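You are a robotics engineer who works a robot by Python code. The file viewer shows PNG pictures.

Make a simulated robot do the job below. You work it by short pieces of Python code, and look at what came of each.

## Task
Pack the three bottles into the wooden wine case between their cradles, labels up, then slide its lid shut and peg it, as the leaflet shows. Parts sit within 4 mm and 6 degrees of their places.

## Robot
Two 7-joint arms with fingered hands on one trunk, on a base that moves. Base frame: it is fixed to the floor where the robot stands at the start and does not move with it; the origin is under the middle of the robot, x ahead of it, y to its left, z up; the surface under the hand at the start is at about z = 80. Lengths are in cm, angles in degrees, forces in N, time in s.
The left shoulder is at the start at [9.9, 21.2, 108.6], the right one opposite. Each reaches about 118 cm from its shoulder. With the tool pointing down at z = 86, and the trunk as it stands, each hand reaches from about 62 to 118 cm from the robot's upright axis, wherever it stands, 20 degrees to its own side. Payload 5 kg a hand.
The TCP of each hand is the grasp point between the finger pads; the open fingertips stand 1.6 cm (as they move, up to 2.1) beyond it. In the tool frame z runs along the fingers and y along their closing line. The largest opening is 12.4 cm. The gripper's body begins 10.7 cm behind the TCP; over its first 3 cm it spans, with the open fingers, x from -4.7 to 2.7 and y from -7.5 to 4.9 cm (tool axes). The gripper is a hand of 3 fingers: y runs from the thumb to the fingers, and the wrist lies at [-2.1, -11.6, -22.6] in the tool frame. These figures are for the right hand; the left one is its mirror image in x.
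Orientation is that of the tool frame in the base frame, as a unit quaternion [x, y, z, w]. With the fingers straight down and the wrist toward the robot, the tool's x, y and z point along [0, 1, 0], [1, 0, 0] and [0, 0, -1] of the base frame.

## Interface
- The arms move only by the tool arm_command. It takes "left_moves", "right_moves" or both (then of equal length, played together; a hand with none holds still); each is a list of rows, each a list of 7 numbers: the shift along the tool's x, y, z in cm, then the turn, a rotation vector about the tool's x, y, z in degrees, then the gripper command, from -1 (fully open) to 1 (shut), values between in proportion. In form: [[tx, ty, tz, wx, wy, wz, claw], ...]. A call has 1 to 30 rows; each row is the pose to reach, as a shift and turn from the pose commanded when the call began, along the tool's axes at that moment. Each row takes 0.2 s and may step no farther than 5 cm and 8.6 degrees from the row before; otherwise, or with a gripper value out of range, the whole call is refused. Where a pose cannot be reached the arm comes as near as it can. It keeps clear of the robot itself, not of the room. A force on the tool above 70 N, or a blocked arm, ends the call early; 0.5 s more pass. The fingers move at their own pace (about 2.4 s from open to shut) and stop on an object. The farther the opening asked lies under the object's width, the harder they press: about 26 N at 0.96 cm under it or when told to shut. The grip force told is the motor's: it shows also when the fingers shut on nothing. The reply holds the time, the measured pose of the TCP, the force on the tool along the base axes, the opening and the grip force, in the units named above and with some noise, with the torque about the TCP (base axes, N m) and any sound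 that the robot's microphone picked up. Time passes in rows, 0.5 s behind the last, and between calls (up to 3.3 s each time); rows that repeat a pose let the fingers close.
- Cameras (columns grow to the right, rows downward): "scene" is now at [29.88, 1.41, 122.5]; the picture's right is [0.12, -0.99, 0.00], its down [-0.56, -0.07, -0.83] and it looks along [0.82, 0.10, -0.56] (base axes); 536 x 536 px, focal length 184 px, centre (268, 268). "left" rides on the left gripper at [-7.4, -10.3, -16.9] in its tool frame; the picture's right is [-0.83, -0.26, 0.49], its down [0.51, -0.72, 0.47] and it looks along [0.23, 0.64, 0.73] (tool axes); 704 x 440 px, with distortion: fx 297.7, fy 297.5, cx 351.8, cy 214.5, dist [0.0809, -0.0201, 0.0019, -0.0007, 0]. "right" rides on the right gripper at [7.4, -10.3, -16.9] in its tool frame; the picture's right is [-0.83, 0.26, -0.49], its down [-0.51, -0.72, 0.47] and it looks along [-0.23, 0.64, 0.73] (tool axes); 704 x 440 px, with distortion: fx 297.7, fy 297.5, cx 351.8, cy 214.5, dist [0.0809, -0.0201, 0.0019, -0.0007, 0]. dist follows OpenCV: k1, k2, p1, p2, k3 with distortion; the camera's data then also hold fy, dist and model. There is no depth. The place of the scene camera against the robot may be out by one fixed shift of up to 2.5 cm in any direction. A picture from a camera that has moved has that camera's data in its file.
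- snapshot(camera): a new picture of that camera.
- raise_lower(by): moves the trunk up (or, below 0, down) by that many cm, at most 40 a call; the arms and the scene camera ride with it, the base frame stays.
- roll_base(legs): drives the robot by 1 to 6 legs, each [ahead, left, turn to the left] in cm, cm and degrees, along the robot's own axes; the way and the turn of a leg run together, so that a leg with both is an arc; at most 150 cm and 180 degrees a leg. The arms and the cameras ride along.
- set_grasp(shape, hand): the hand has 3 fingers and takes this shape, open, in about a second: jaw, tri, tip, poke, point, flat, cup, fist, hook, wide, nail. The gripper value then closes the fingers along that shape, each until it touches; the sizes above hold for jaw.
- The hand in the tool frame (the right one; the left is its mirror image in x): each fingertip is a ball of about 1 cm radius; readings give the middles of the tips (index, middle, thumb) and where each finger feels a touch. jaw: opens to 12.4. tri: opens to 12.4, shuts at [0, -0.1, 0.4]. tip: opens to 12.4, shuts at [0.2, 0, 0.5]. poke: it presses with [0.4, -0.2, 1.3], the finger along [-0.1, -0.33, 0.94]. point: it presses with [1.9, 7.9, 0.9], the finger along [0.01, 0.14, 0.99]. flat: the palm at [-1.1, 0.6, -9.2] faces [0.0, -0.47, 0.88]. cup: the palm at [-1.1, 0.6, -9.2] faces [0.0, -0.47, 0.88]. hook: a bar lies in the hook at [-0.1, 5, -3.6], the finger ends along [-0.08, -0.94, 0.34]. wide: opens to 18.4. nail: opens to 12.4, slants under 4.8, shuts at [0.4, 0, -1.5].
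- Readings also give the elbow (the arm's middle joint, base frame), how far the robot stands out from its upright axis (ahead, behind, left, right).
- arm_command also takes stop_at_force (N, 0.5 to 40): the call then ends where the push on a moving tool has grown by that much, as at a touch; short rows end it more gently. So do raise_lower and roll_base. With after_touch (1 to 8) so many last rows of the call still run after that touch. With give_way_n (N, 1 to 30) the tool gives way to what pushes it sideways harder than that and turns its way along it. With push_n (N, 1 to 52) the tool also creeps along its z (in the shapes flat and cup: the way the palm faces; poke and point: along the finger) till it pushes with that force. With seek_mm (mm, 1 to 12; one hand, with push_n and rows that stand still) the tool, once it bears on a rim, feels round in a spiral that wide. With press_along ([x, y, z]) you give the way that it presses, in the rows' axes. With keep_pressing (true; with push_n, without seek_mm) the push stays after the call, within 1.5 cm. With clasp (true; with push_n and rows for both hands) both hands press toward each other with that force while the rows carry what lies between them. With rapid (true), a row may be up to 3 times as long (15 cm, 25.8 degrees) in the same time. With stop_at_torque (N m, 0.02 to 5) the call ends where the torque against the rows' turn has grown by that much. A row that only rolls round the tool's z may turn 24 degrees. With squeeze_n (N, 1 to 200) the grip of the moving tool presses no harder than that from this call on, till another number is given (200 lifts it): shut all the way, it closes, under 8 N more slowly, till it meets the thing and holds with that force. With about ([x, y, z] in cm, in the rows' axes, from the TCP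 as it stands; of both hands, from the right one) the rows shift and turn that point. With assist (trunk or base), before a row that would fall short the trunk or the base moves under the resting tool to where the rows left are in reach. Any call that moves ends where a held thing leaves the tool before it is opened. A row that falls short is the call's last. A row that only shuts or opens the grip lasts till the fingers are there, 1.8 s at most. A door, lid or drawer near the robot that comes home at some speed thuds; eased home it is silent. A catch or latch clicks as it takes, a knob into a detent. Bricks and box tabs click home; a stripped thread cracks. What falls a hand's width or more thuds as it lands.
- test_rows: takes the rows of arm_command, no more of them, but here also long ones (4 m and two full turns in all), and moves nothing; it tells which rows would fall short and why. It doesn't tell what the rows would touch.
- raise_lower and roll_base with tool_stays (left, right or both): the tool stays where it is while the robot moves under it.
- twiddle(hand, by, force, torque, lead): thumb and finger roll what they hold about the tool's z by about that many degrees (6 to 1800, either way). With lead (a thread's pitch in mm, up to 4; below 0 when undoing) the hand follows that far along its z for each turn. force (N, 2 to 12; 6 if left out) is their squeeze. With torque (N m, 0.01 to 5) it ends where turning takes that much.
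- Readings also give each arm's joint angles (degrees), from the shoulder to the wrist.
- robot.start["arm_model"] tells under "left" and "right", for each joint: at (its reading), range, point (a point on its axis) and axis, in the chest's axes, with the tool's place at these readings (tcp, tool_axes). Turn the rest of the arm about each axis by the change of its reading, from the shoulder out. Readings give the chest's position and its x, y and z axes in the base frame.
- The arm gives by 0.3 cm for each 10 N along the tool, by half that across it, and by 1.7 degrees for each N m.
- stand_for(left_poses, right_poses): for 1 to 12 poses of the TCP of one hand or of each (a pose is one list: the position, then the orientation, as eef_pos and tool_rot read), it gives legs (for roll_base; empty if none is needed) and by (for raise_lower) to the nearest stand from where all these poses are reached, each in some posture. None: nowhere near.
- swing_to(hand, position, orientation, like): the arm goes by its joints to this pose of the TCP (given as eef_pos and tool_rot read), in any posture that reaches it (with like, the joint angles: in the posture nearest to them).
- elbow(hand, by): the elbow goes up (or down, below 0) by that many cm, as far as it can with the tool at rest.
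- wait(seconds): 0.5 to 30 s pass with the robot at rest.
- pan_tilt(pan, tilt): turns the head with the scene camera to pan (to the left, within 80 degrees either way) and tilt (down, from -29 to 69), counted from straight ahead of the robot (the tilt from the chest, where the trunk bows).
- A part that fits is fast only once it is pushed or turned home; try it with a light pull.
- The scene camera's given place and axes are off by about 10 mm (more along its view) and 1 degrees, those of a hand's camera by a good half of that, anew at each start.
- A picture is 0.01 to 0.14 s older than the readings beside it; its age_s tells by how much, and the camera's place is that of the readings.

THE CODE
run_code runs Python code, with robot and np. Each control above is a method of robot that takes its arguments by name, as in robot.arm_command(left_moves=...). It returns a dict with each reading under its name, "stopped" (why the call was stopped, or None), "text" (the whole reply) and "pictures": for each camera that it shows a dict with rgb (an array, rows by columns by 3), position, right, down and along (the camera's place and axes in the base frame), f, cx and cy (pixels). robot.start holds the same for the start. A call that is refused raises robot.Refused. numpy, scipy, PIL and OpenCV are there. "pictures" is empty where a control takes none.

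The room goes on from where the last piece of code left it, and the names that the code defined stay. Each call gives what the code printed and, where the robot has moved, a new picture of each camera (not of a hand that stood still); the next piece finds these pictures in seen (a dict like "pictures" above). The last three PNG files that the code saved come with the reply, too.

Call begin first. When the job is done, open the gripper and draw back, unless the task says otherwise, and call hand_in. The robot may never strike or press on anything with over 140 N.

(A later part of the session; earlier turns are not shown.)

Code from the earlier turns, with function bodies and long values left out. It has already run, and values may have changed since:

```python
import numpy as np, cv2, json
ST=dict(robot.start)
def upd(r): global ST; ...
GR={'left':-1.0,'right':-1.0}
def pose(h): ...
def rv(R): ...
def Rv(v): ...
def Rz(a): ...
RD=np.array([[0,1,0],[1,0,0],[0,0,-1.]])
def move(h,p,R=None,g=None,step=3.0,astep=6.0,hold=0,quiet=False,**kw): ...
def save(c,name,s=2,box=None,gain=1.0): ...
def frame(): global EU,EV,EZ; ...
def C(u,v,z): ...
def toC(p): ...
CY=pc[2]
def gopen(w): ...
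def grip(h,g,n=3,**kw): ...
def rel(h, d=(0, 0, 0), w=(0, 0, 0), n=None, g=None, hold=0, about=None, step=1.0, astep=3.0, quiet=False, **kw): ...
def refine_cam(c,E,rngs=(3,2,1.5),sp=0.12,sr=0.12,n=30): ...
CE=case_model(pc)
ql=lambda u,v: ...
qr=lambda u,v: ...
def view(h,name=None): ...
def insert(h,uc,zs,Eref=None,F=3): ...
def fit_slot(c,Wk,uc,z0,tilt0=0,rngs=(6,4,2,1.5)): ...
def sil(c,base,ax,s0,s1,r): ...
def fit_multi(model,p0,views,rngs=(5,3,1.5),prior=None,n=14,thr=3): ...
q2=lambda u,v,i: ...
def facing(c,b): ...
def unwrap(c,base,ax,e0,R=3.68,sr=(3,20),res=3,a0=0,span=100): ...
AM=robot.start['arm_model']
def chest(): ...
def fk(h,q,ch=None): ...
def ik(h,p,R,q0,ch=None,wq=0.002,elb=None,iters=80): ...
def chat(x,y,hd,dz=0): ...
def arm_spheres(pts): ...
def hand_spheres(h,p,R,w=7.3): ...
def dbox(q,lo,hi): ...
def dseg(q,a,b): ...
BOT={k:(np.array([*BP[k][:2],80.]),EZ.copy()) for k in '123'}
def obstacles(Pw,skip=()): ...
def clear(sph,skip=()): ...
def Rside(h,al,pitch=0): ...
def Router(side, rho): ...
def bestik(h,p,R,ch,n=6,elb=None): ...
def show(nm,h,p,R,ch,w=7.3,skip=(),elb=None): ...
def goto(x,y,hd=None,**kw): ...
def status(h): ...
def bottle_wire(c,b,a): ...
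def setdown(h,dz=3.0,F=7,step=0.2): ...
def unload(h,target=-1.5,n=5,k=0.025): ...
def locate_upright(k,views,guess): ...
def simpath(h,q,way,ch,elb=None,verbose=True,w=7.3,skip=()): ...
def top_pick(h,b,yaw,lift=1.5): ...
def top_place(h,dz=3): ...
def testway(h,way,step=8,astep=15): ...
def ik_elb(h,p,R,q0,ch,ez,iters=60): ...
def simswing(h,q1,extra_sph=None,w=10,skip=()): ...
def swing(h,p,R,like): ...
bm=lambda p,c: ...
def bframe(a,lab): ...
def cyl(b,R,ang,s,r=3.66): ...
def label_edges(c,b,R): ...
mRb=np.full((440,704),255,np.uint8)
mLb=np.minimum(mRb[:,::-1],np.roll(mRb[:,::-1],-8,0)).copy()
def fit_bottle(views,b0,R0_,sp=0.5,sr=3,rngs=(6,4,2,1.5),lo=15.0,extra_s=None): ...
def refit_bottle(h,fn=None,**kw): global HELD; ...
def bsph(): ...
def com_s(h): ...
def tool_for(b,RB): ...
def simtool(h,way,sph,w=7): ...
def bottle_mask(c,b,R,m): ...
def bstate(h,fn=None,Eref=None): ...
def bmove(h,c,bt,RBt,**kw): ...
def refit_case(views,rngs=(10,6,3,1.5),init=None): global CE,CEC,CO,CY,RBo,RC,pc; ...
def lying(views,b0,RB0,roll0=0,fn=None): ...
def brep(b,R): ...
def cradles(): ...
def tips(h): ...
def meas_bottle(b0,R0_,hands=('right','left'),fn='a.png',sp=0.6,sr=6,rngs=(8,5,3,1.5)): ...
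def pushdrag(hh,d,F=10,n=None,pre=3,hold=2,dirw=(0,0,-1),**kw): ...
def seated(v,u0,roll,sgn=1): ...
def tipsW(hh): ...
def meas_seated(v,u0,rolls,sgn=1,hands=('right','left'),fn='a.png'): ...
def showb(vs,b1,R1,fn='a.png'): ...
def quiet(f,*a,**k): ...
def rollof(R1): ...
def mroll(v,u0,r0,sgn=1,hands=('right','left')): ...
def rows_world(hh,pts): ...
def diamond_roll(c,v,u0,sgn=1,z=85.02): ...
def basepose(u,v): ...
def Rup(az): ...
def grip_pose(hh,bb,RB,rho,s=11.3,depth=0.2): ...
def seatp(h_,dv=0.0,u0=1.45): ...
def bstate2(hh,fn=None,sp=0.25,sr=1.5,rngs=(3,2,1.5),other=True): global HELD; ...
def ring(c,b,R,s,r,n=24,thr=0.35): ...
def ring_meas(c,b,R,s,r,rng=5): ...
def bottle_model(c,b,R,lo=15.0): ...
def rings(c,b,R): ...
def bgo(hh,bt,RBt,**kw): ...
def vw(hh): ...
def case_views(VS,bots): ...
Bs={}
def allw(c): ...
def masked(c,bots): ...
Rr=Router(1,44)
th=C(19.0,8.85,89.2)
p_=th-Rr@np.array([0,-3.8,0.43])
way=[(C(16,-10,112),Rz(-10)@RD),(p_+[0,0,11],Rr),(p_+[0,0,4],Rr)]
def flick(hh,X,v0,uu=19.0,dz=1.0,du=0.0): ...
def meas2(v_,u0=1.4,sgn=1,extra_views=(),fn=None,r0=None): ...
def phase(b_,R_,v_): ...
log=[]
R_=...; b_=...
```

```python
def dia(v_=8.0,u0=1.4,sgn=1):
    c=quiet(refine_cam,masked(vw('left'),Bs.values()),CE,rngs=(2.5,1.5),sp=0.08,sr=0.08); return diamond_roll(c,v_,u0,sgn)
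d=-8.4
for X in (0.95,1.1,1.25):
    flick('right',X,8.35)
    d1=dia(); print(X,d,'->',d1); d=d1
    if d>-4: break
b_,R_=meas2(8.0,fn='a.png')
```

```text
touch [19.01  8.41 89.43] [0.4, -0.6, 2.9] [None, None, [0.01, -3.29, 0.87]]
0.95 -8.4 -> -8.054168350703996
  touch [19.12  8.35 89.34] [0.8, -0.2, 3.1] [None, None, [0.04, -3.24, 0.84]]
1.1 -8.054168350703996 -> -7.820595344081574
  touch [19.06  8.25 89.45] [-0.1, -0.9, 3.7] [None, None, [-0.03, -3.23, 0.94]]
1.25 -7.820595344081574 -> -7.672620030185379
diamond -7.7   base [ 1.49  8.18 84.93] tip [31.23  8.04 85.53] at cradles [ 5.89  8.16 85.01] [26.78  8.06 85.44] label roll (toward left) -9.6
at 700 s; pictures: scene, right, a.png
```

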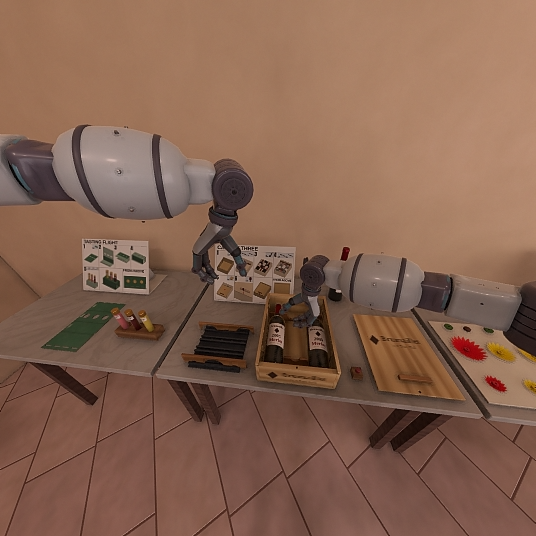

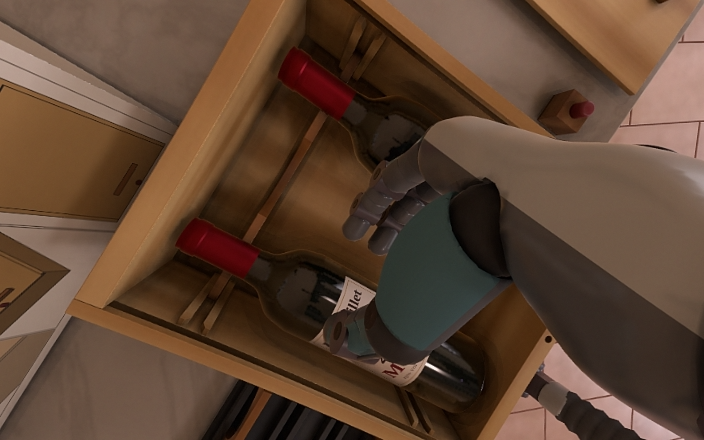

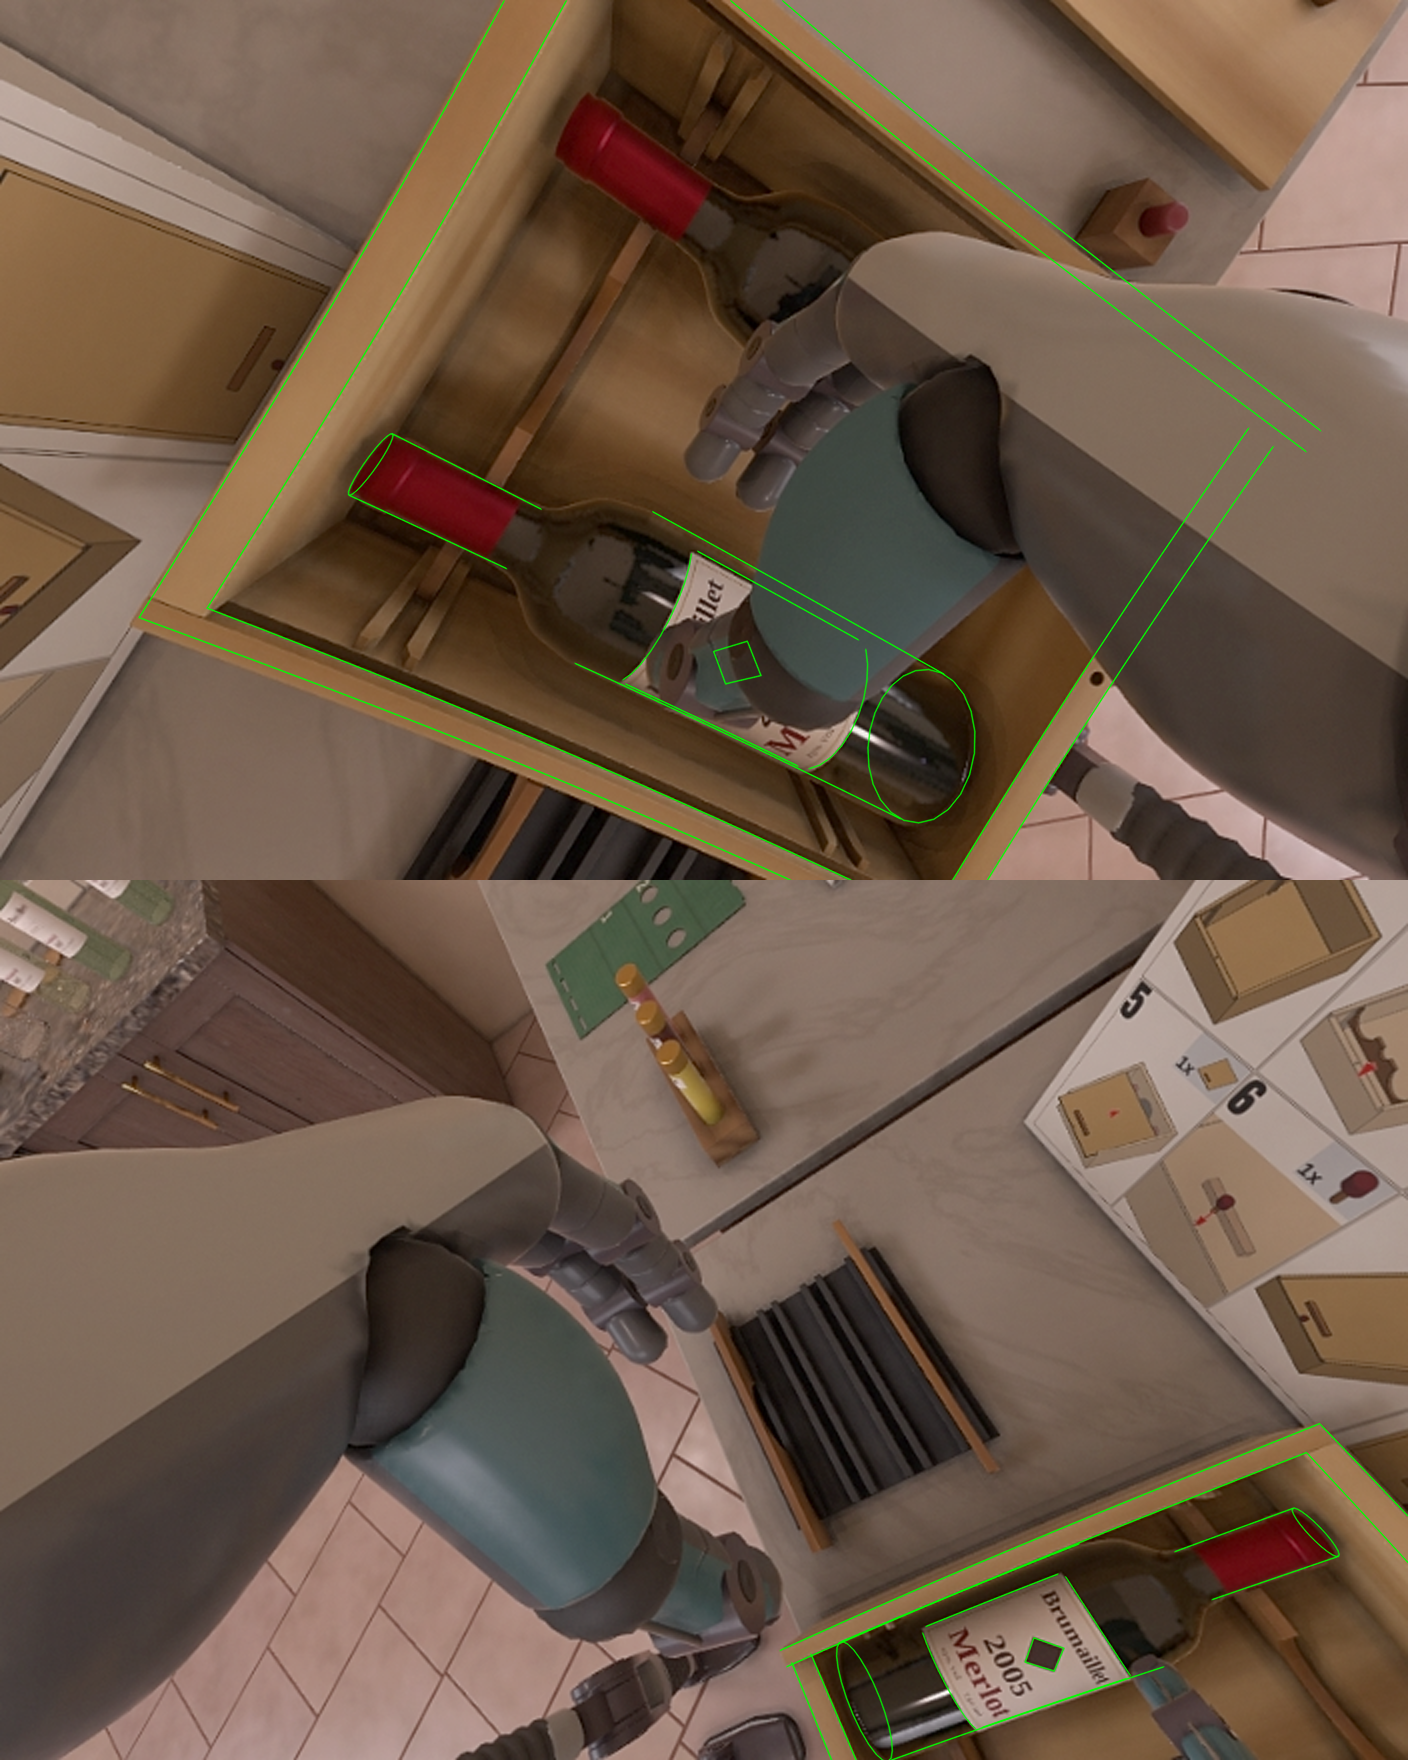

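```python
r=grip('right',gopen(6.6),4)
p_,Rr=pose('right'); th=C(19.0,8.5,89.2); print(clear(hand_spheres('right',th-Rr@np.array([0,-4.35,0.43]),Rr,6.6)[5:],skip=('b3',)))
flick('right',1.25,8.5,dz=1.15)
d1=dia(); print(d,'->',d1); d=d1
b_,R_=meas2(8.0)
```

```text
(np.float64(0.24), 'b1', 7)
  touch [18.83  8.67 89.4 ] [0.0, 0.2, 3.4] [None, None, [0.02, -3.81, 0.92]]
-7.672620030185379 -> -4.386092932640218
diamond -4.4   base [ 1.48  8.25 84.96] tip [31.23  7.97 85.24] at cradles [ 5.88  8.21 85.  ] [26.78  8.01 85.2 ] label roll (toward left) -6.7
at 712 s; pictures: scene, right
```

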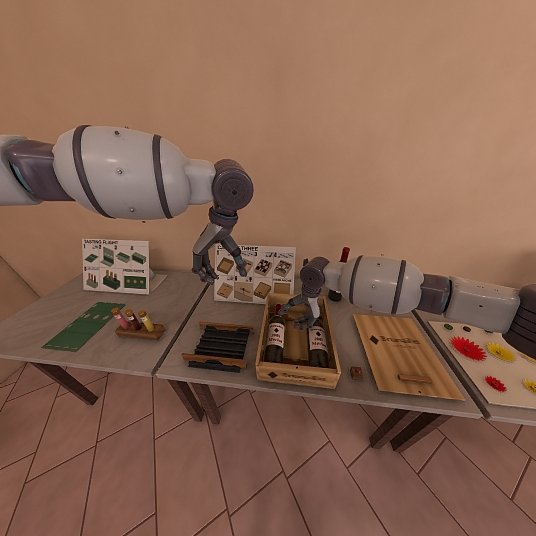

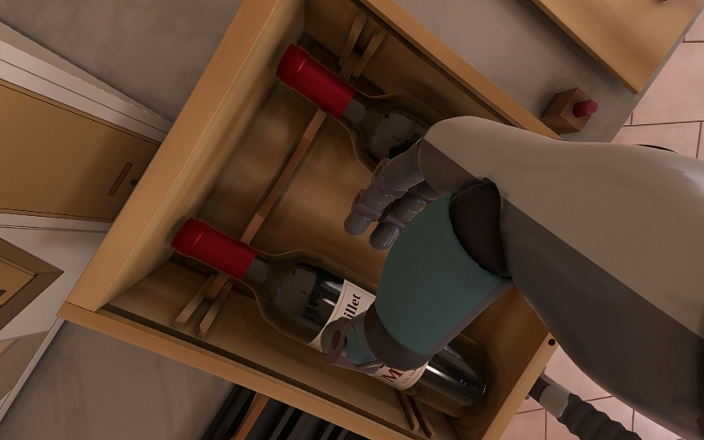

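```python
for i in range(4):
    flick('right',1.27,8.5,dz=1.15)
    d1=dia(); print(d,'->',d1); d=d1
    b_,R_=meas2(8.0)
    if d>3: break
```

```text
touch [18.96  8.57 89.46] [0.5, 0.2, 4.7] [None, None, [-0.08, -3.82, 0.87]]
-4.386092932640218 -> 4.8682229018132785
diamond 4.9   base [ 1.47  8.27 84.92] tip [31.22  7.91 85.12] at cradles [ 5.87  8.22 84.95] [26.77  7.97 85.09] label roll (toward left) 2.2
at 724 s; pictures: scene
```

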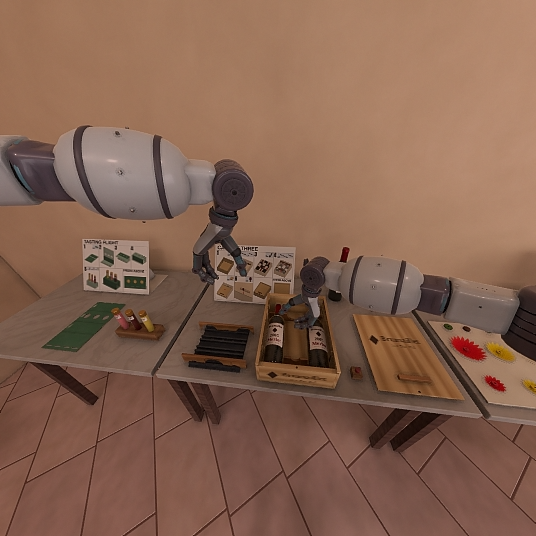

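```python
Bs['3']=(b_,R_); BOT['3']=(C(1.42,8.1,85.05),EU.copy()); BOT['1']=(C(1.46,-8,85.05),EU.copy())
r=rel('right',np.array([0,0,14])-8*EV,step=3,quiet=True)
r=upd(robot.set_grasp(shape='tip',hand='left')); print(ST['left_fingertips'],ST['left_opening'])
r=grip('left',gopen(2.4),6); print(ST['left_fingertips'],ST['left_opening'])
c=view('right'); save(c,'a.png',2); c=view('left'); save(c,'b.png',2)
print(pose('left')[0],pose('right')[0])
```

```text
[[-0.1, 6.88, 0.38], [1.28, -0.38, -5.15], [0.06, -7.28, 0.23]] 11.6
[[-0.18, 2.18, 0.52], [1.3, -0.37, -5.75], [-0.09, -2.22, 0.41]] 2.25
[ 60.57  33.69 118.01] [ 73.33   7.94 105.56]
at 730 s; pictures: scene, right, left, a.png, b.png
```

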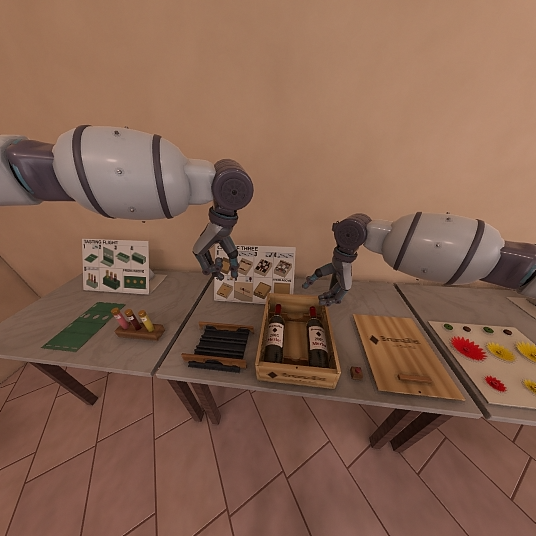

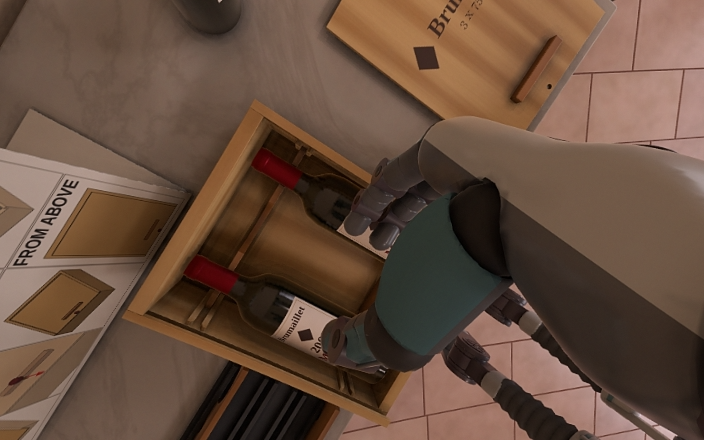

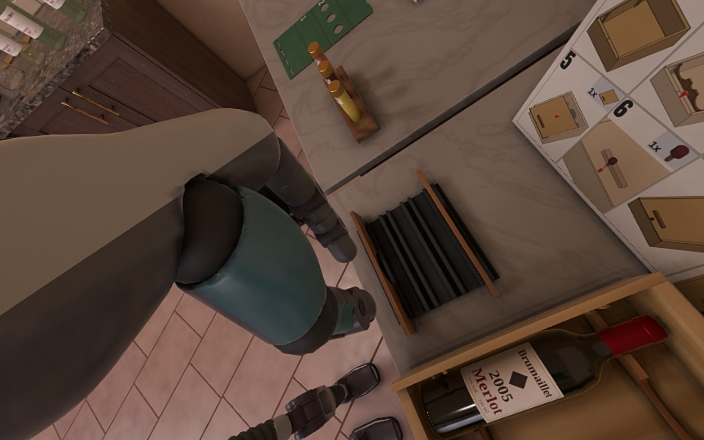

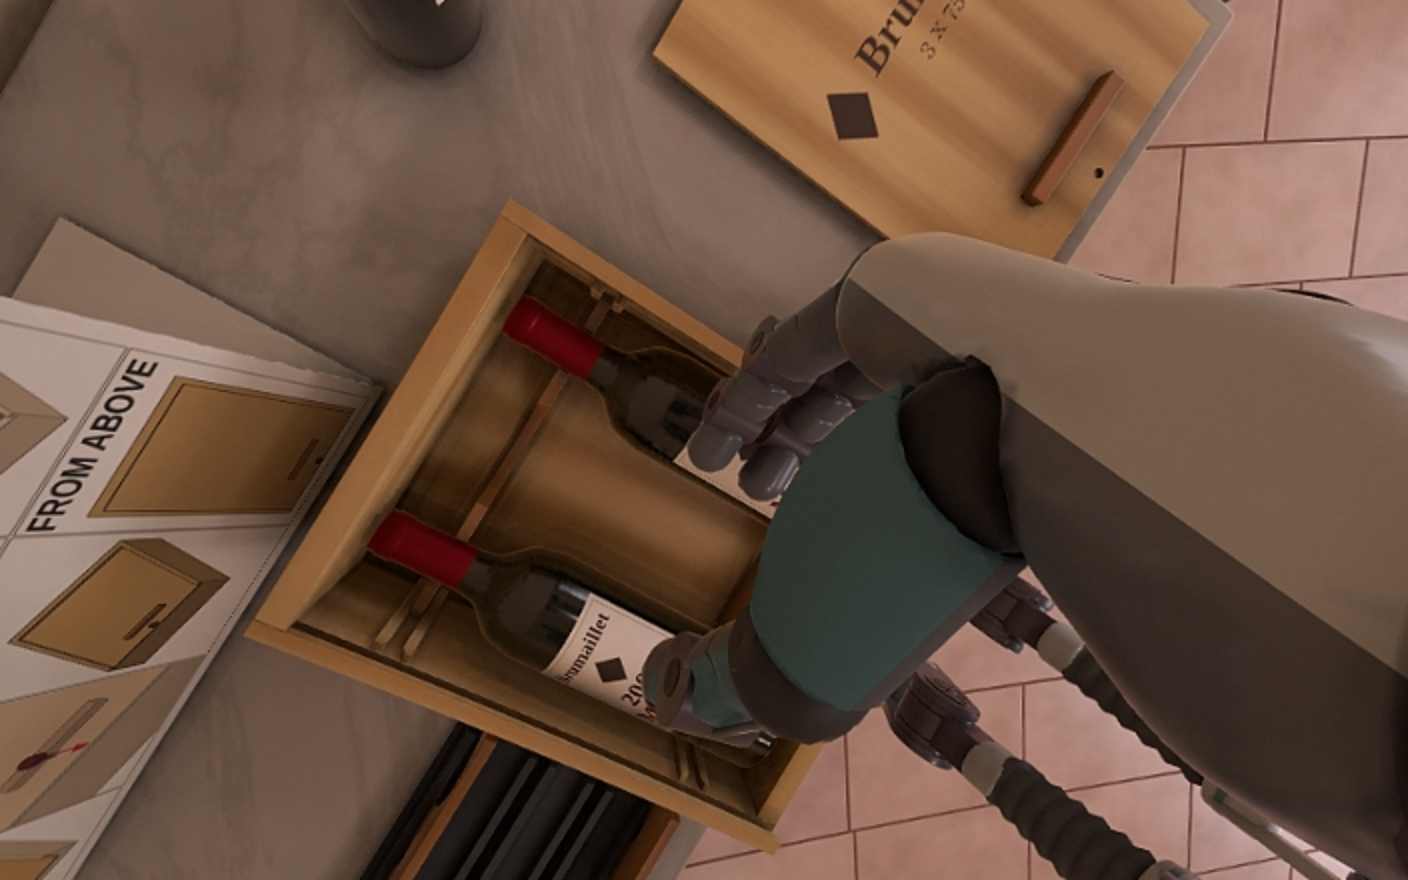

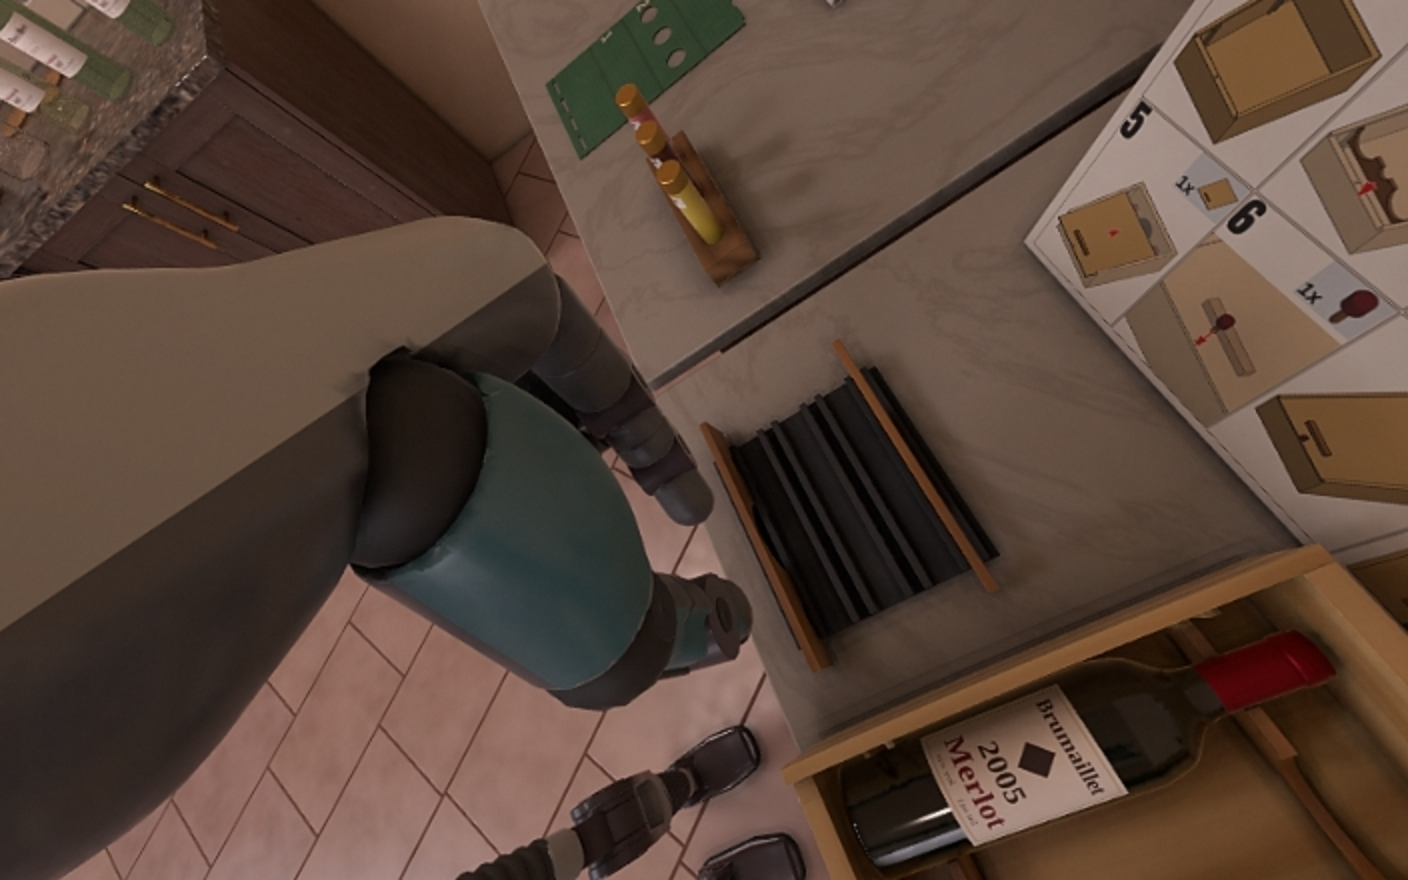

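```python
def midpose(th,ub,zb,v=0.0):
    a=-np.cos(np.radians(th))*EU+np.sin(np.radians(th))*EZ
    return C(ub,v,zb),bframe(a,EZ)
bM,RM=midpose(25,30.2,84.1)
pRf,RRf=grip_pose('right',bM,RM,0,s=11.35,depth=0.2)
pLn=bM+26*RM[:,2]; 
RLn=np.array([-RM[:,2],np.cross(-RM[:,0],-RM[:,2]),-RM[:,0]]).T
print(toC(pRf),toC(pLn),Rz(CY).T@RRf,Rz(CY).T@RLn)
import itertools
rng_=np.random.default_rng(0)
def ik_all(hh,p,R,ch,n=25):
    lim=np.array(AM[hh]['range']); out=[]
    for i in range(n):
        q,e,m,pts=ik(hh,p,R,rng_.uniform(lim[:,0],lim[:,1]),ch,iters=60)
        if e<0.05 and m>5: out.append((round(m),np.round(q),np.round(pts[3]),clear(arm_spheres(pts))[0]))
    out.sort(key=lambda o:-o[0]); return out
for (bu,bv) in ((-51,3),(-46,-5),(-56,-5)):
    ch=chat(*basepose(bu,bv),9); print('base',bu,bv)
    for o in ik_all('right',pRf,RRf,ch)[:4]: print('  R',*o)
    for o in ik_all('left',pLn,RLn,ch)[:4]: print('  L',*o)
r=upd(robot.snapshot(camera='scene')); save(r['pictures']['scene']['rgb'],'a.png',8,box=(180,200,270,300),gain=1.3)
```

```text
[20.   -0.   89.08] [ 6.64  0.   95.09] [[-0.91  0.   -0.42]
 [-0.    1.   -0.  ]
 [ 0.42  0.   -0.91]] [[ 0.91 -0.   -0.42]
 [ 0.   -1.   -0.  ]
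 [-0.42  0.   -0.91]]
base -51 3
  R 34 [  97.   22. -113.   60.  -35.   66.  115.] [ 56. -23. 127.] 8.84
  R 31 [ 76.  23. -68.  60. 106. -84. -52.] [ 52. -24. 114.] 8.84
  R 19 [ 66.  16. -44.  60.  86. -96. -51.] [ 49. -20. 107.] 8.84
  L 44 [ 90.  33. -93.  91. 120. -61. -37.] [ 40.  56. 124.] 15.06
  L 36 [  97.   32. -104.   91.  128.  -56.  -41.] [ 41.  56. 128.] 15.06
  L 23 [ 75.  31. -71.  91. -75.  75. 149.] [ 37.  54. 114.] 15.06
  L 22 [ 68.  28. -61.  91. -82.  81. 150.] [ 36.  52. 110.] 14.9
base -46 -5
  R 36 [ 77.  22. -75.  70. -72.  75. 136.] [ 59. -30. 114.] 8.84
  R 32 [ 70.  19. -61.  70. -83.  83. 138.] [ 56. -29. 109.] 8.84
  R 32 [  99.   20. -115.   70.  -35.   57.  122.] [ 63. -28. 129.] 8.84
  R 31 [ 69.  19. -59.  70.  95. -84. -42.] [ 56. -28. 109.] 8.84
  L 43 [ 80.  43. -81. 101. 112. -67. -35.] [ 38.  55. 119.] 15.06
  L 38 [  97.   43. -104.  101.  126.  -56.  -42.] [ 41.  55. 129.] 15.06
  L 36 [ 66.  40. -62. 101. 102. -79. -31.] [ 36.  53. 112.] 15.06
  L 33 [  95.   43. -101.  101.  -56.   57.  139.] [ 41.  55. 127.] 15.06
base -56 -5
  R 33 [ 84.  10. -78.  40. 114. -82. -59.] [ 51. -21. 118.] 8.84
  R 29 [ 79.   8. -64.  40. 101. -86. -57.] [ 50. -20. 115.] 8.84
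  R 26 [ 77.   7. -58.  40. -85.  89. 123.] [ 49. -19. 114.] 8.84
  R 25 [ 76.   6. -53.  40.  91. -90. -57.] [ 49. -19. 113.] 8.84
  L 39 [ 100.   35. -108.   83.  -44.   61.  127.] [ 36.  49. 130.] 15.06
  L 38 [ 101.   34. -109.   83.  -43.   61.  127.] [ 36.  49. 131.] 15.06
  L 34 [ 74.  34. -67.  84. 107. -81. -40.] [ 32.  48. 115.] 15.06
  L 31 [ 106.   33. -116.   83.  -36.   58.  123.] [ 37.  48. 134.] 15.06
at 730 s; pictures: a.png
```

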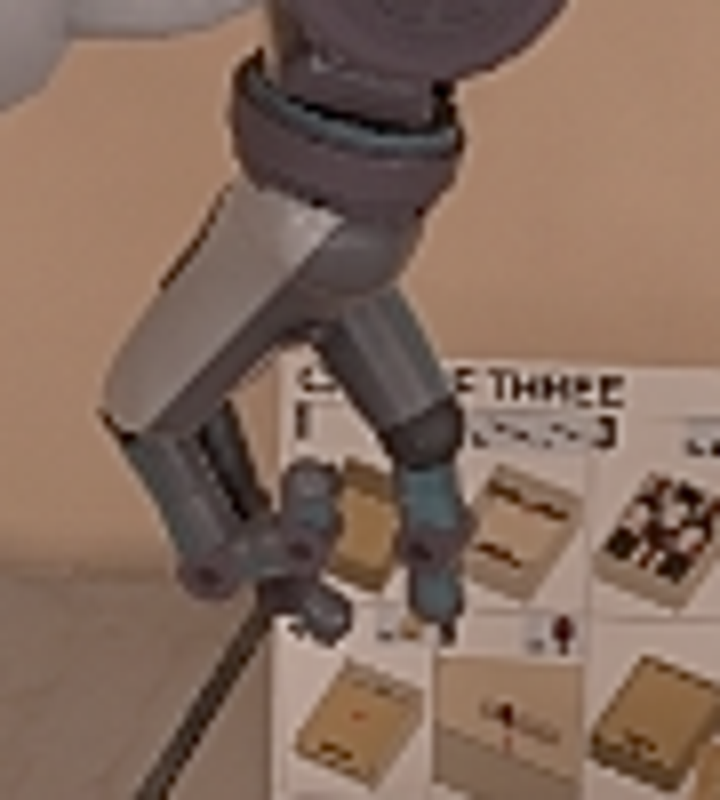

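```python
pLf,RLf2=grip_pose('left',bM,RM,0,s=11.35,depth=0.2)
RRn=np.array([RM[:,2],np.cross(-RM[:,0],RM[:,2]),-RM[:,0]]).T
for (bu,bv) in ((-51,3),(-46,-5)):
    ch=chat(*basepose(bu,bv),9); print('base',bu,bv)
    SL=ik_all('left',pLf,RLf2,ch,30)
    for o in SL[:5]: print('  L',*o)
    for o in ik_all('right',pLn,RRn,ch)[:3]: print('  R',*o)
    qf,e,m,pts=ik('left',pLf,RLf2,[80,25,-70,70,108,-75,-45],ch); print(' from',np.round(qf),m)
    for (hu,hv,hz) in ((20,-3,116),(15,10,118),(10,-8,120)):
        for al in (-50,-75,-100):
            print((hu,hv,hz),al,end=' ')
            qa=quiet(simpath,'left',qf,[(pLf+[0,0,12],RLf2)],ch)
            q=simpath('left',qa,[(C(hu,hv,hz),Rside('left',al,0))],ch,skip=('b2',))
```

```text
base -51 3
  L 42 [ 90.  19. -96.  58. -51.  70. 124.] [ 46.  46. 122.] 8.84
  L 41 [ 85.  19. -86.  58. 120. -74. -53.] [ 45.  46. 119.] 8.84
  L 37 [ 80.  18. -76.  58. -69.  78. 129.] [ 44.  45. 116.] 8.84
  L 36 [ 80.  18. -76.  58. -69.  79. 129.] [ 44.  45. 116.] 8.84
  L 35 [ 79.  18. -73.  58. 109. -80. -51.] [ 43.  45. 115.] 8.84
  R 30 [ 65.  33. -56.  93.  99. -85. -33.] [ 46. -33. 109.] 14.53
  R 29 [ 107.   35. -118.   93.  -38.   52.  127.] [ 54. -33. 135.] 15.06
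  R 25 [ 68.  35. -60.  93. -79.  82. 147.] [ 47. -34. 111.] 15.06
 from [ 79.  18. -73.  58. 108. -80. -51.] 35.12901050520581
(20, -3, 116) -50    q [ 25.  -1. -18. 120.   6. -40.  88.] min margin 22 err 0.00 armclr 9.15 ('caseL', 5) elbow [15. 27. 88.]
(20, -3, 116) -75    q [ 41.  26. -32. 112.  49. -27.  81.] min margin 32 err 0.00 armclr 13.08 ('caseL', 5) elbow [22. 50. 96.]
(20, -3, 116) -100    q [ 50.  26. -33.  96. 106. -42.  32.] min margin 32 err 0.00 armclr 14.34 ('rack', 4) elbow [ 28.  51. 100.]
(15, 10, 118) -50    q [ 20.  13.  -9. 131.  20. -43.  89.] min margin 13 err 0.01 armclr 17.73 ('caseL', 5) elbow [10. 38. 88.]
(15, 10, 118) -75    q [ 37.  47. -29. 120.  66. -18.  79.] min margin 24 err 0.00 armclr 17.37 ('rack', 4) elbow [ 13.  63. 104.]
(15, 10, 118) -100    q [ 42.  37. -22. 104. 114. -49.  31.] min margin 32 err 0.00 armclr 16.56 ('rack', 4) elbow [ 19.  58. 101.]
(10, -8, 120) -50    q [ 20.  -3. -28. 132.  -8. -49.  96.] min margin 12 err 0.00 armclr 13.38 ('caseL', 5) elbow [11. 24. 87.]
(10, -8, 120) -75    q [ 34.  20. -30. 127.  32. -39.  92.] min margin 17 err 0.00 armclr 14.53 ('caseL', 5) elbow [19. 44. 92.]
(10, -8, 120) -100    q [ 52.  34. -44. 113.  94. -28.  53.] min margin 31 err 0.00 armclr 17.31 ('caseL', 5) elbow [ 26.  56. 104.]
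base -46 -5
  L 45 [ 86.  31. -92.  72. -56.  70. 127.] [ 46.  48. 121.] 8.84
  L 37 [ 77.  30. -75.  73. -69.  78. 131.] [ 44.  47. 115.] 8.84
  L 33 [ 72.  29. -66.  73. -75.  82. 133.] [ 43.  46. 112.] 8.84
  L 33 [ 72.  29. -66.  73. 104. -82. -47.] [ 43.  45. 112.] 8.84
  L 31 [ 100.   28. -116.   72.  -35.   60.  117.] [ 49.  46. 129.] 8.84
  R 36 [ 65.  30. -61.  99.  96. -79. -24.] [ 53. -37. 108.] 14.82
  R 36 [ 66.  30. -61.  99.  96. -79. -24.] [ 53. -37. 108.] 14.86
  R 28 [ 100.   33. -107.   99.  -53.   50.  144.] [ 61. -38. 130.] 15.06
 from [ 75.  30. -72.  73. 109. -79. -48.] 36.06461357365353
(20, -3, 116) -50    q [ 19.   6. -13. 129.  15. -42.  86.] min margin 15 err 0.00 armclr 9.24 ('caseL', 5) elbow [16. 26. 87.]
(20, -3, 116) -75    q [ 35.  39. -29. 119.  57. -23.  81.] min margin 25 err 0.00 armclr 14.04 ('caseL', 5) elbow [21. 51. 99.]
(20, -3, 116) -100    q [ 43.  35. -27. 104. 112. -44.  31.] min margin 33 err 0.00 armclr 14.37 ('rack', 4) elbow [ 27.  49. 100.]
(15, 10, 118) -50    q [ 12.  21.   0. 136.  32. -40.  87.] min margin 8 err 0.04 armclr 18.16 ('caseL', 5) elbow [ 8. 37. 90.]
(15, 10, 118) -75    q [ 26.  61. -23. 124.  97. -10.  55.] min margin 20 err 0.00 armclr 18.05 ('rack', 4) elbow [ 11.  62. 111.]
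(15, 10, 118) -100    q [ 32.  43. -11. 108. 121. -53.  28.] min margin 33 err 0.00 armclr 16.97 ('rack', 4) elbow [ 18.  54. 102.]
(10, -8, 120) -50    q [ 13.   3. -21. 142.   1. -50.  92.] min margin 2 err 0.01 armclr 13.92 ('caseL', 5) elbow [11. 22. 87.]
(10, -8, 120) -75    q [ 27.  32. -25. 135.  38. -35.  94.] min margin 9 err 0.01 armclr 15.36 ('caseL', 5) elbow [18. 45. 95.]
(10, -8, 120) -100    q [ 44.  44. -37. 121. 103. -29.  46.] min margin 23 err 0.00 armclr 17.33 ('caseL', 5) elbow [ 24.  54. 104.]
at 730 s; pictures: none, as the robot has not moved
```

```python
b2w=BOT['2'][0]; q0=np.array(ST['right_joint angles']); qL=np.array(ST['left_joint angles'])
PH=C(21,-3,116); ALH=-50; RH=Rside('left',ALH,0)
for (bu,bv) in ((-51,3),(-48,-2)):
    ch=chat(*basepose(bu,bv),9); print('base',bu,bv)
    for y1 in (55,65):
        q=simpath('right',q0,[(C(25,-18,122),Rz(0)@RD),(b2w+[0,0,38],Rz(y1)@RD),(b2w+[0,0,27.3],Rz(y1)@RD),(b2w+[-3,0,44],Rz(y1-10)@RD),(PH+[0,0,16],Rz(y1-97.5)@RD),(C(8,-25,125),Rz(30)@RD),(pLn-12*RRn[:,2],RRn),(pLn,RRn)],ch)
        print()
    q=simpath('left',qL,[(PH-11*RH[:,2],RH),(PH,RH),(pLf+[0,0,12],RLf2),(pLf,RLf2)],ch,skip=('b2',))
```

```text
base -51 3
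   q [117.  50. -94. 106.  65. -78.  67.] min margin 29 err 0.00 armclr 27.41 ('b2', 8) elbow [ 47. -44. 141.]
   q [104.  30. -76.  46. 100. -68. -34.] min margin 44 err 0.00 armclr 14.68 ('wall', 8) elbow [ 56. -29. 134.]
   q [ 96.  30. -73.  46.  97. -62. -37.] min margin 44 err 0.00 armclr 12.17 ('b2', 8) elbow [ 55. -29. 129.]
   q [106.  36. -74.  59.  91. -68. -14.] min margin 47 err 0.00 armclr 16.1 ('wall', 8) elbow [ 54. -33. 136.]
   q [ 137.   24. -108.   96.   86. -101.  116.] min margin 14 err 0.00 armclr 22.73 ('wall', 8) elbow [ 50. -25. 157.]
   q [120.  74. -89. 125.  83. -69.  33.] min margin 19 err 0.01 armclr 44.52 ('wall', 8) elbow [ 32. -57. 139.]
   q [ 89.  36. -77.  88. 118. -78. -35.] min margin 22 err 0.00 armclr 21.77 ('b2', 7) elbow [ 53. -34. 124.]
   q [ 79.  38. -77.  93. 111. -72. -36.] min margin 40 err 0.00 armclr 15.06 ('caseR', 8) elbow [ 50. -36. 118.]

   q [117.  50. -94. 106.  65. -78.  67.] min margin 29 err 0.00 armclr 27.41 ('b2', 8) elbow [ 47. -44. 141.]
   q [104.  26. -73.  37. 103. -74. -49.] min margin 35 err 0.00 armclr 13.32 ('wall', 8) elbow [ 56. -26. 135.]
   q [ 96.  26. -70.  37. 101. -68. -52.] min margin 35 err 0.00 armclr 12.17 ('b2', 8) elbow [ 56. -26. 129.]
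   q [105.  33. -71.  54.  95. -72. -28.] min margin 43 err 0.00 armclr 14.78 ('wall', 8) elbow [ 55. -32. 136.]
   q [ 134.   27. -103.   99.   80. -100.  107.] min margin 15 err 0.00 armclr 21.68 ('wall', 8) elbow [ 51. -27. 155.]
   q [120.  74. -89. 125.  83. -69.  33.] min margin 19 err 0.01 armclr 45.37 ('wall', 8) elbow [ 32. -57. 139.]
   q [ 89.  36. -77.  88. 118. -78. -35.] min margin 22 err 0.00 armclr 21.77 ('b2', 7) elbow [ 53. -34. 124.]
   q [ 79.  38. -77.  93. 111. -72. -36.] min margin 40 err 0.00 armclr 15.06 ('caseR', 8) elbow [ 50. -36. 118.]

   q [ 30.  34. -32. 129.  -9. -39. 134.] min margin 7 err 0.00 armclr 18.26 ('caseL', 8) elbow [13. 54. 96.]
   q [ 34.  16. -32. 119.  -8. -40. 120.] min margin 20 err 0.00 armclr 10.01 ('caseL', 5) elbow [20. 41. 92.]
   q [ 106.   21. -111.   66.  -34.   67.  125.] min margin 27 err 0.00 armclr 10.96 ('caseL', 5) elbow [ 47.  48. 134.]
   q [  94.   18. -106.   58.  -41.   67.  120.] min margin 39 err 0.00 armclr 8.84 ('caseB', 8) elbow [ 46.  45. 125.]
base -48 -2
   q [119.  48. -95. 110.  65. -80.  74.] min margin 29 err 0.01 armclr 24.29 ('b2', 8) elbow [ 52. -46. 143.]
   q [104.  33. -79.  58.  98. -64. -24.] min margin 41 err 0.00 armclr 14.68 ('wall', 8) elbow [ 58. -36. 134.]
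   q [ 96.  33. -77.  58.  95. -59. -26.] min margin 53 err 0.00 armclr 12.17 ('b2', 8) elbow [ 58. -36. 128.]
   q [106.  37. -77.  69.  89. -67.  -5.] min margin 48 err 0.00 armclr 16.1 ('wall', 8) elbow [ 57. -39. 136.]
   q [ 139.   19. -109.   98.   90. -101.  121.] min margin 14 err 0.00 armclr 22.73 ('wall', 8) elbow [ 54. -26. 160.]
   q [122.  72. -90. 131.  81. -70.  41.] min margin 13 err 0.01 armclr 44.51 ('wall', 8) elbow [ 38. -60. 140.]
   q [ 89.  34. -78.  92. 116. -74. -29.] min margin 16 err 0.00 armclr 21.77 ('b2', 7) elbow [ 57. -36. 124.]
   q [ 79.  36. -79.  97. 109. -68. -30.] min margin 44 err 0.00 armclr 15.06 ('caseR', 8) elbow [ 54. -38. 117.]

   q [119.  48. -95. 110.  65. -80.  74.] min margin 29 err 0.01 armclr 24.29 ('b2', 8) elbow [ 52. -46. 143.]
   q [103.  30. -75.  52. 102. -70. -38.] min margin 39 err 0.00 armclr 13.32 ('wall', 8) elbow [ 59. -34. 134.]
   q [ 95.  30. -73.  52.  99. -64. -41.] min margin 48 err 0.00 armclr 12.17 ('b2', 8) elbow [ 59. -34. 128.]
   q [105.  35. -73.  64.  94. -70. -19.] min margin 45 err 0.00 armclr 14.78 ('wall', 8) elbow [ 58. -38. 135.]
   q [ 136.   23. -104.  101.   84.  -99.  113.] min margin 16 err 0.00 armclr 21.68 ('wall', 8) elbow [ 54. -28. 158.]
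   q [122.  72. -90. 131.  81. -70.  41.] min margin 13 err 0.01 armclr 45.37 ('wall', 8) elbow [ 38. -60. 140.]
   q [ 89.  34. -78.  92. 116. -74. -29.] min margin 16 err 0.00 armclr 21.77 ('b2', 7) elbow [ 57. -36. 124.]
   q [ 79.  36. -79.  97. 109. -68. -30.] min margin 44 err 0.00 armclr 15.06 ('caseR', 8) elbow [ 54. -38. 117.]

   q [ 25.  41. -27. 133.  -7. -36. 137.] min margin 4 err 0.00 armclr 18.26 ('caseL', 8) elbow [12. 54. 98.]
   q [ 30.  22. -29. 125.  -5. -40. 120.] min margin 15 err 0.00 armclr 10.15 ('caseL', 5) elbow [19. 41. 92.]
   q [ 106.   28. -110.   75.  -37.   66.  126.] min margin 22 err 0.01 armclr 11.22 ('caseL', 5) elbow [ 47.  49. 134.]
   q [  94.   26. -106.   67.  -43.   65.  121.] min margin 39 err 0.00 armclr 8.84 ('caseB', 8) elbow [ 47.  47. 125.]
at 730 s; pictures: none, as the robot has not moved
```

```python
def simfine(hh,q,way,ch,skip=()):
    p0,R0_,_,_=fk(hh,q,ch); mx=0; mq6=999; mm=99
    for p1,R1 in way:
        wv=rv(R0_.T@R1); n=int(max(2,np.linalg.norm(p1-p0)/2.5,np.linalg.norm(wv)/5))
        for i in range(1,n+1):
            q1,e,m,pts=ik(hh,p0+(p1-p0)*i/n,R0_@Rv(wv*i/n),q,ch,iters=10); mx=max(mx,np.abs(q1-q).max()); mq6=min(mq6,abs(q1[5])); mm=min(mm,m); q=q1
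        p0,R0_=p1,R1; print('    ',np.round(q),'maxstep %.0f minq6 %.0f margin %.0f'%(mx,mq6,mm),clear(arm_spheres(pts),skip)[:2])
    return q
ch=chest(); qH=np.array([34,16,-32,119,-8,-40,120.])
pAb=pLf+[0,0,13]
for nm,wp in (('A',[(C(18,-6,114),Rside('left',-75,25))]),('B',[(C(18,-6,114),Rside('left',-55,35))]),('C',[(C(18,-6,112),Rside('left',-70,45))]),('D',[(C(18,-6,114),Rside('left',-90,20))])):
    print(nm); simfine('left',qH,wp+[(pAb,RLf2),(pLf,RLf2)],ch,skip=('b2',))
```

```text
A
     [ 58.  35. -51. 117.  35. -46.  99.] maxstep 6 minq6 41 margin 25 (np.float64(19.71), 'caseL')
     [ 84.  20. -68.  65. 109. -86. -41.] maxstep 13 minq6 30 margin 25 (np.float64(19.17), 'leaf')
     [ 77.  17. -70.  57. 106. -81. -51.] maxstep 13 minq6 30 margin 25 (np.float64(8.84), 'caseB')
B
     [ 52.  20. -43. 122.  11. -78. 102.] maxstep 6 minq6 46 margin 21 (np.float64(16.79), 'caseL')
     [ 80.  18. -61.  65. 103. -89. -40.] maxstep 9 minq6 46 margin 21 (np.float64(19.17), 'leaf')
     [ 75.  16. -65.  57. 101. -84. -50.] maxstep 9 minq6 46 margin 21 (np.float64(8.84), 'caseB')
C
     [ 62.  28. -50. 118.  30. -72.  92.] maxstep 5 minq6 44 margin 23 (np.float64(19.3), 'rack')
     [ 81.  19. -62.  65. 104. -89. -40.] maxstep 9 minq6 44 margin 23 (np.float64(19.17), 'leaf')
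     [ 75.  16. -65.  57. 102. -84. -50.] maxstep 9 minq6 44 margin 23 (np.float64(8.84), 'caseB')
D
     [ 78.  43. -75. 108.  66. -18.  83.] maxstep 14 minq6 18 margin 25 (np.float64(22.21), 'caseL')
     [ 85.  20. -70.  65. 111. -85. -41.] maxstep 21 minq6 14 margin 25 (np.float64(19.17), 'leaf')
     [ 78.  17. -72.  57. 108. -80. -51.] maxstep 21 minq6 14 margin 25 (np.float64(8.84), 'caseB')
at 730 s; pictures: none, as the robot has not moved
```

```python
way=[(C(25,-18,122),Rz(0)@RD),(b2w+[0,0,39],Rz(62)@RD)]
simtool('right',way,[]); testway('right',way+[(b2w+[0,0,27.3],Rz(62)@RD),(b2w+[-3,0,44],Rz(52)@RD),(PH+[0,0,16],Rz(62-97.5)@RD)])
r=move('right',*way[0],g=gopen(5.0),step=3,astep=7,hold=2); cA=vw('right')
r=move('right',*way[1],step=3,astep=7,hold=2); cC=vw('right'); status('right')
print(locate_upright('2',[cA,cC],b2w))
bb,RR=fit_bottle([cA,cC],BOT['2'][0],Rup(227.5),sp=0.1,sr=1.5,rngs=(3,2,1.5),lo=3); print(bb,RR[:,2],np.degrees(np.arctan2(RR[1,0],RR[0,0]))%360)
r=upd(robot.set_grasp(shape='tri',hand='left')); GR['left']=-1
wayL=[(C(12,10,112),Router(-1,40)),(PH-11*RH[:,2],RH)]
simtool('left',wayL,[],w=11); simfine('left',np.array(ST['left_joint angles']),wayL,chest()); testway('left',wayL)
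```

```text
tool path clearance (np.float64(8.18), 'b2', 9, np.float64(0.91))
23 rows: every row is in reach
right fingertips at the last pose, as now bent (base frame): [[79.2, 9.1, 131.5], [77.9, 7.0, 131.5], [71.5, 13.0, 131.7]]
right t 733.7 p [ 81.31  -3.6  121.82] F [-0.2, 0.7, -0.3] T [0.0, 0.03, 0.01] open 4.98 gf 0.0 stop: None
   err [ 0.11  0.1  -0.18] [-0.08  0.08  0.16]
right t 737.1 p [101.86  -4.19 119.07] F [-0.3, -0.6, 0.6] T [0.0, 0.03, 0.01] open 4.98 gf 0.0 stop: None
   err [-0.11 -0.1   0.07] [ 0.28  0.17 -0.02]
right q [105.7, 27.7, -78.9, 38.8, 107.3, -70.8, -45.1] elbow [56.04, -26.93, 136.27] arm clr (np.float64(13.87), 'wall', 8)
fit [102.04  -4.06] 95 0.26
[102.04  -4.06  80.  ]
bottle fit d [-0.03 -0.04 -0.14 -0.28 -0.23 -0.01] 129 0.2
[102.06  -4.15  79.86] [-0.  0.  1.] 227.4910290972794
tool path clearance (np.float64(15.52), 'caseL', 9, np.float64(0.0))
     [ 117.   43. -103.  111.   98.  -80.  156.] maxstep 5 minq6 80 margin 16 (np.float64(35.27), 'caseL')
     [ 47.  48. -54. 128. -22. -44. 163.] maxstep 9 minq6 44 margin 6 (np.float64(18.26), 'caseL')
9 rows: every row is in reach
left fingertips at the last pose, as now bent (base frame): [[73.6, 23.1, 117.2], [73.6, 23.2, 114.7], [62.5, 14.2, 116.0]]
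at 739 s; pictures: scene, right, left
```

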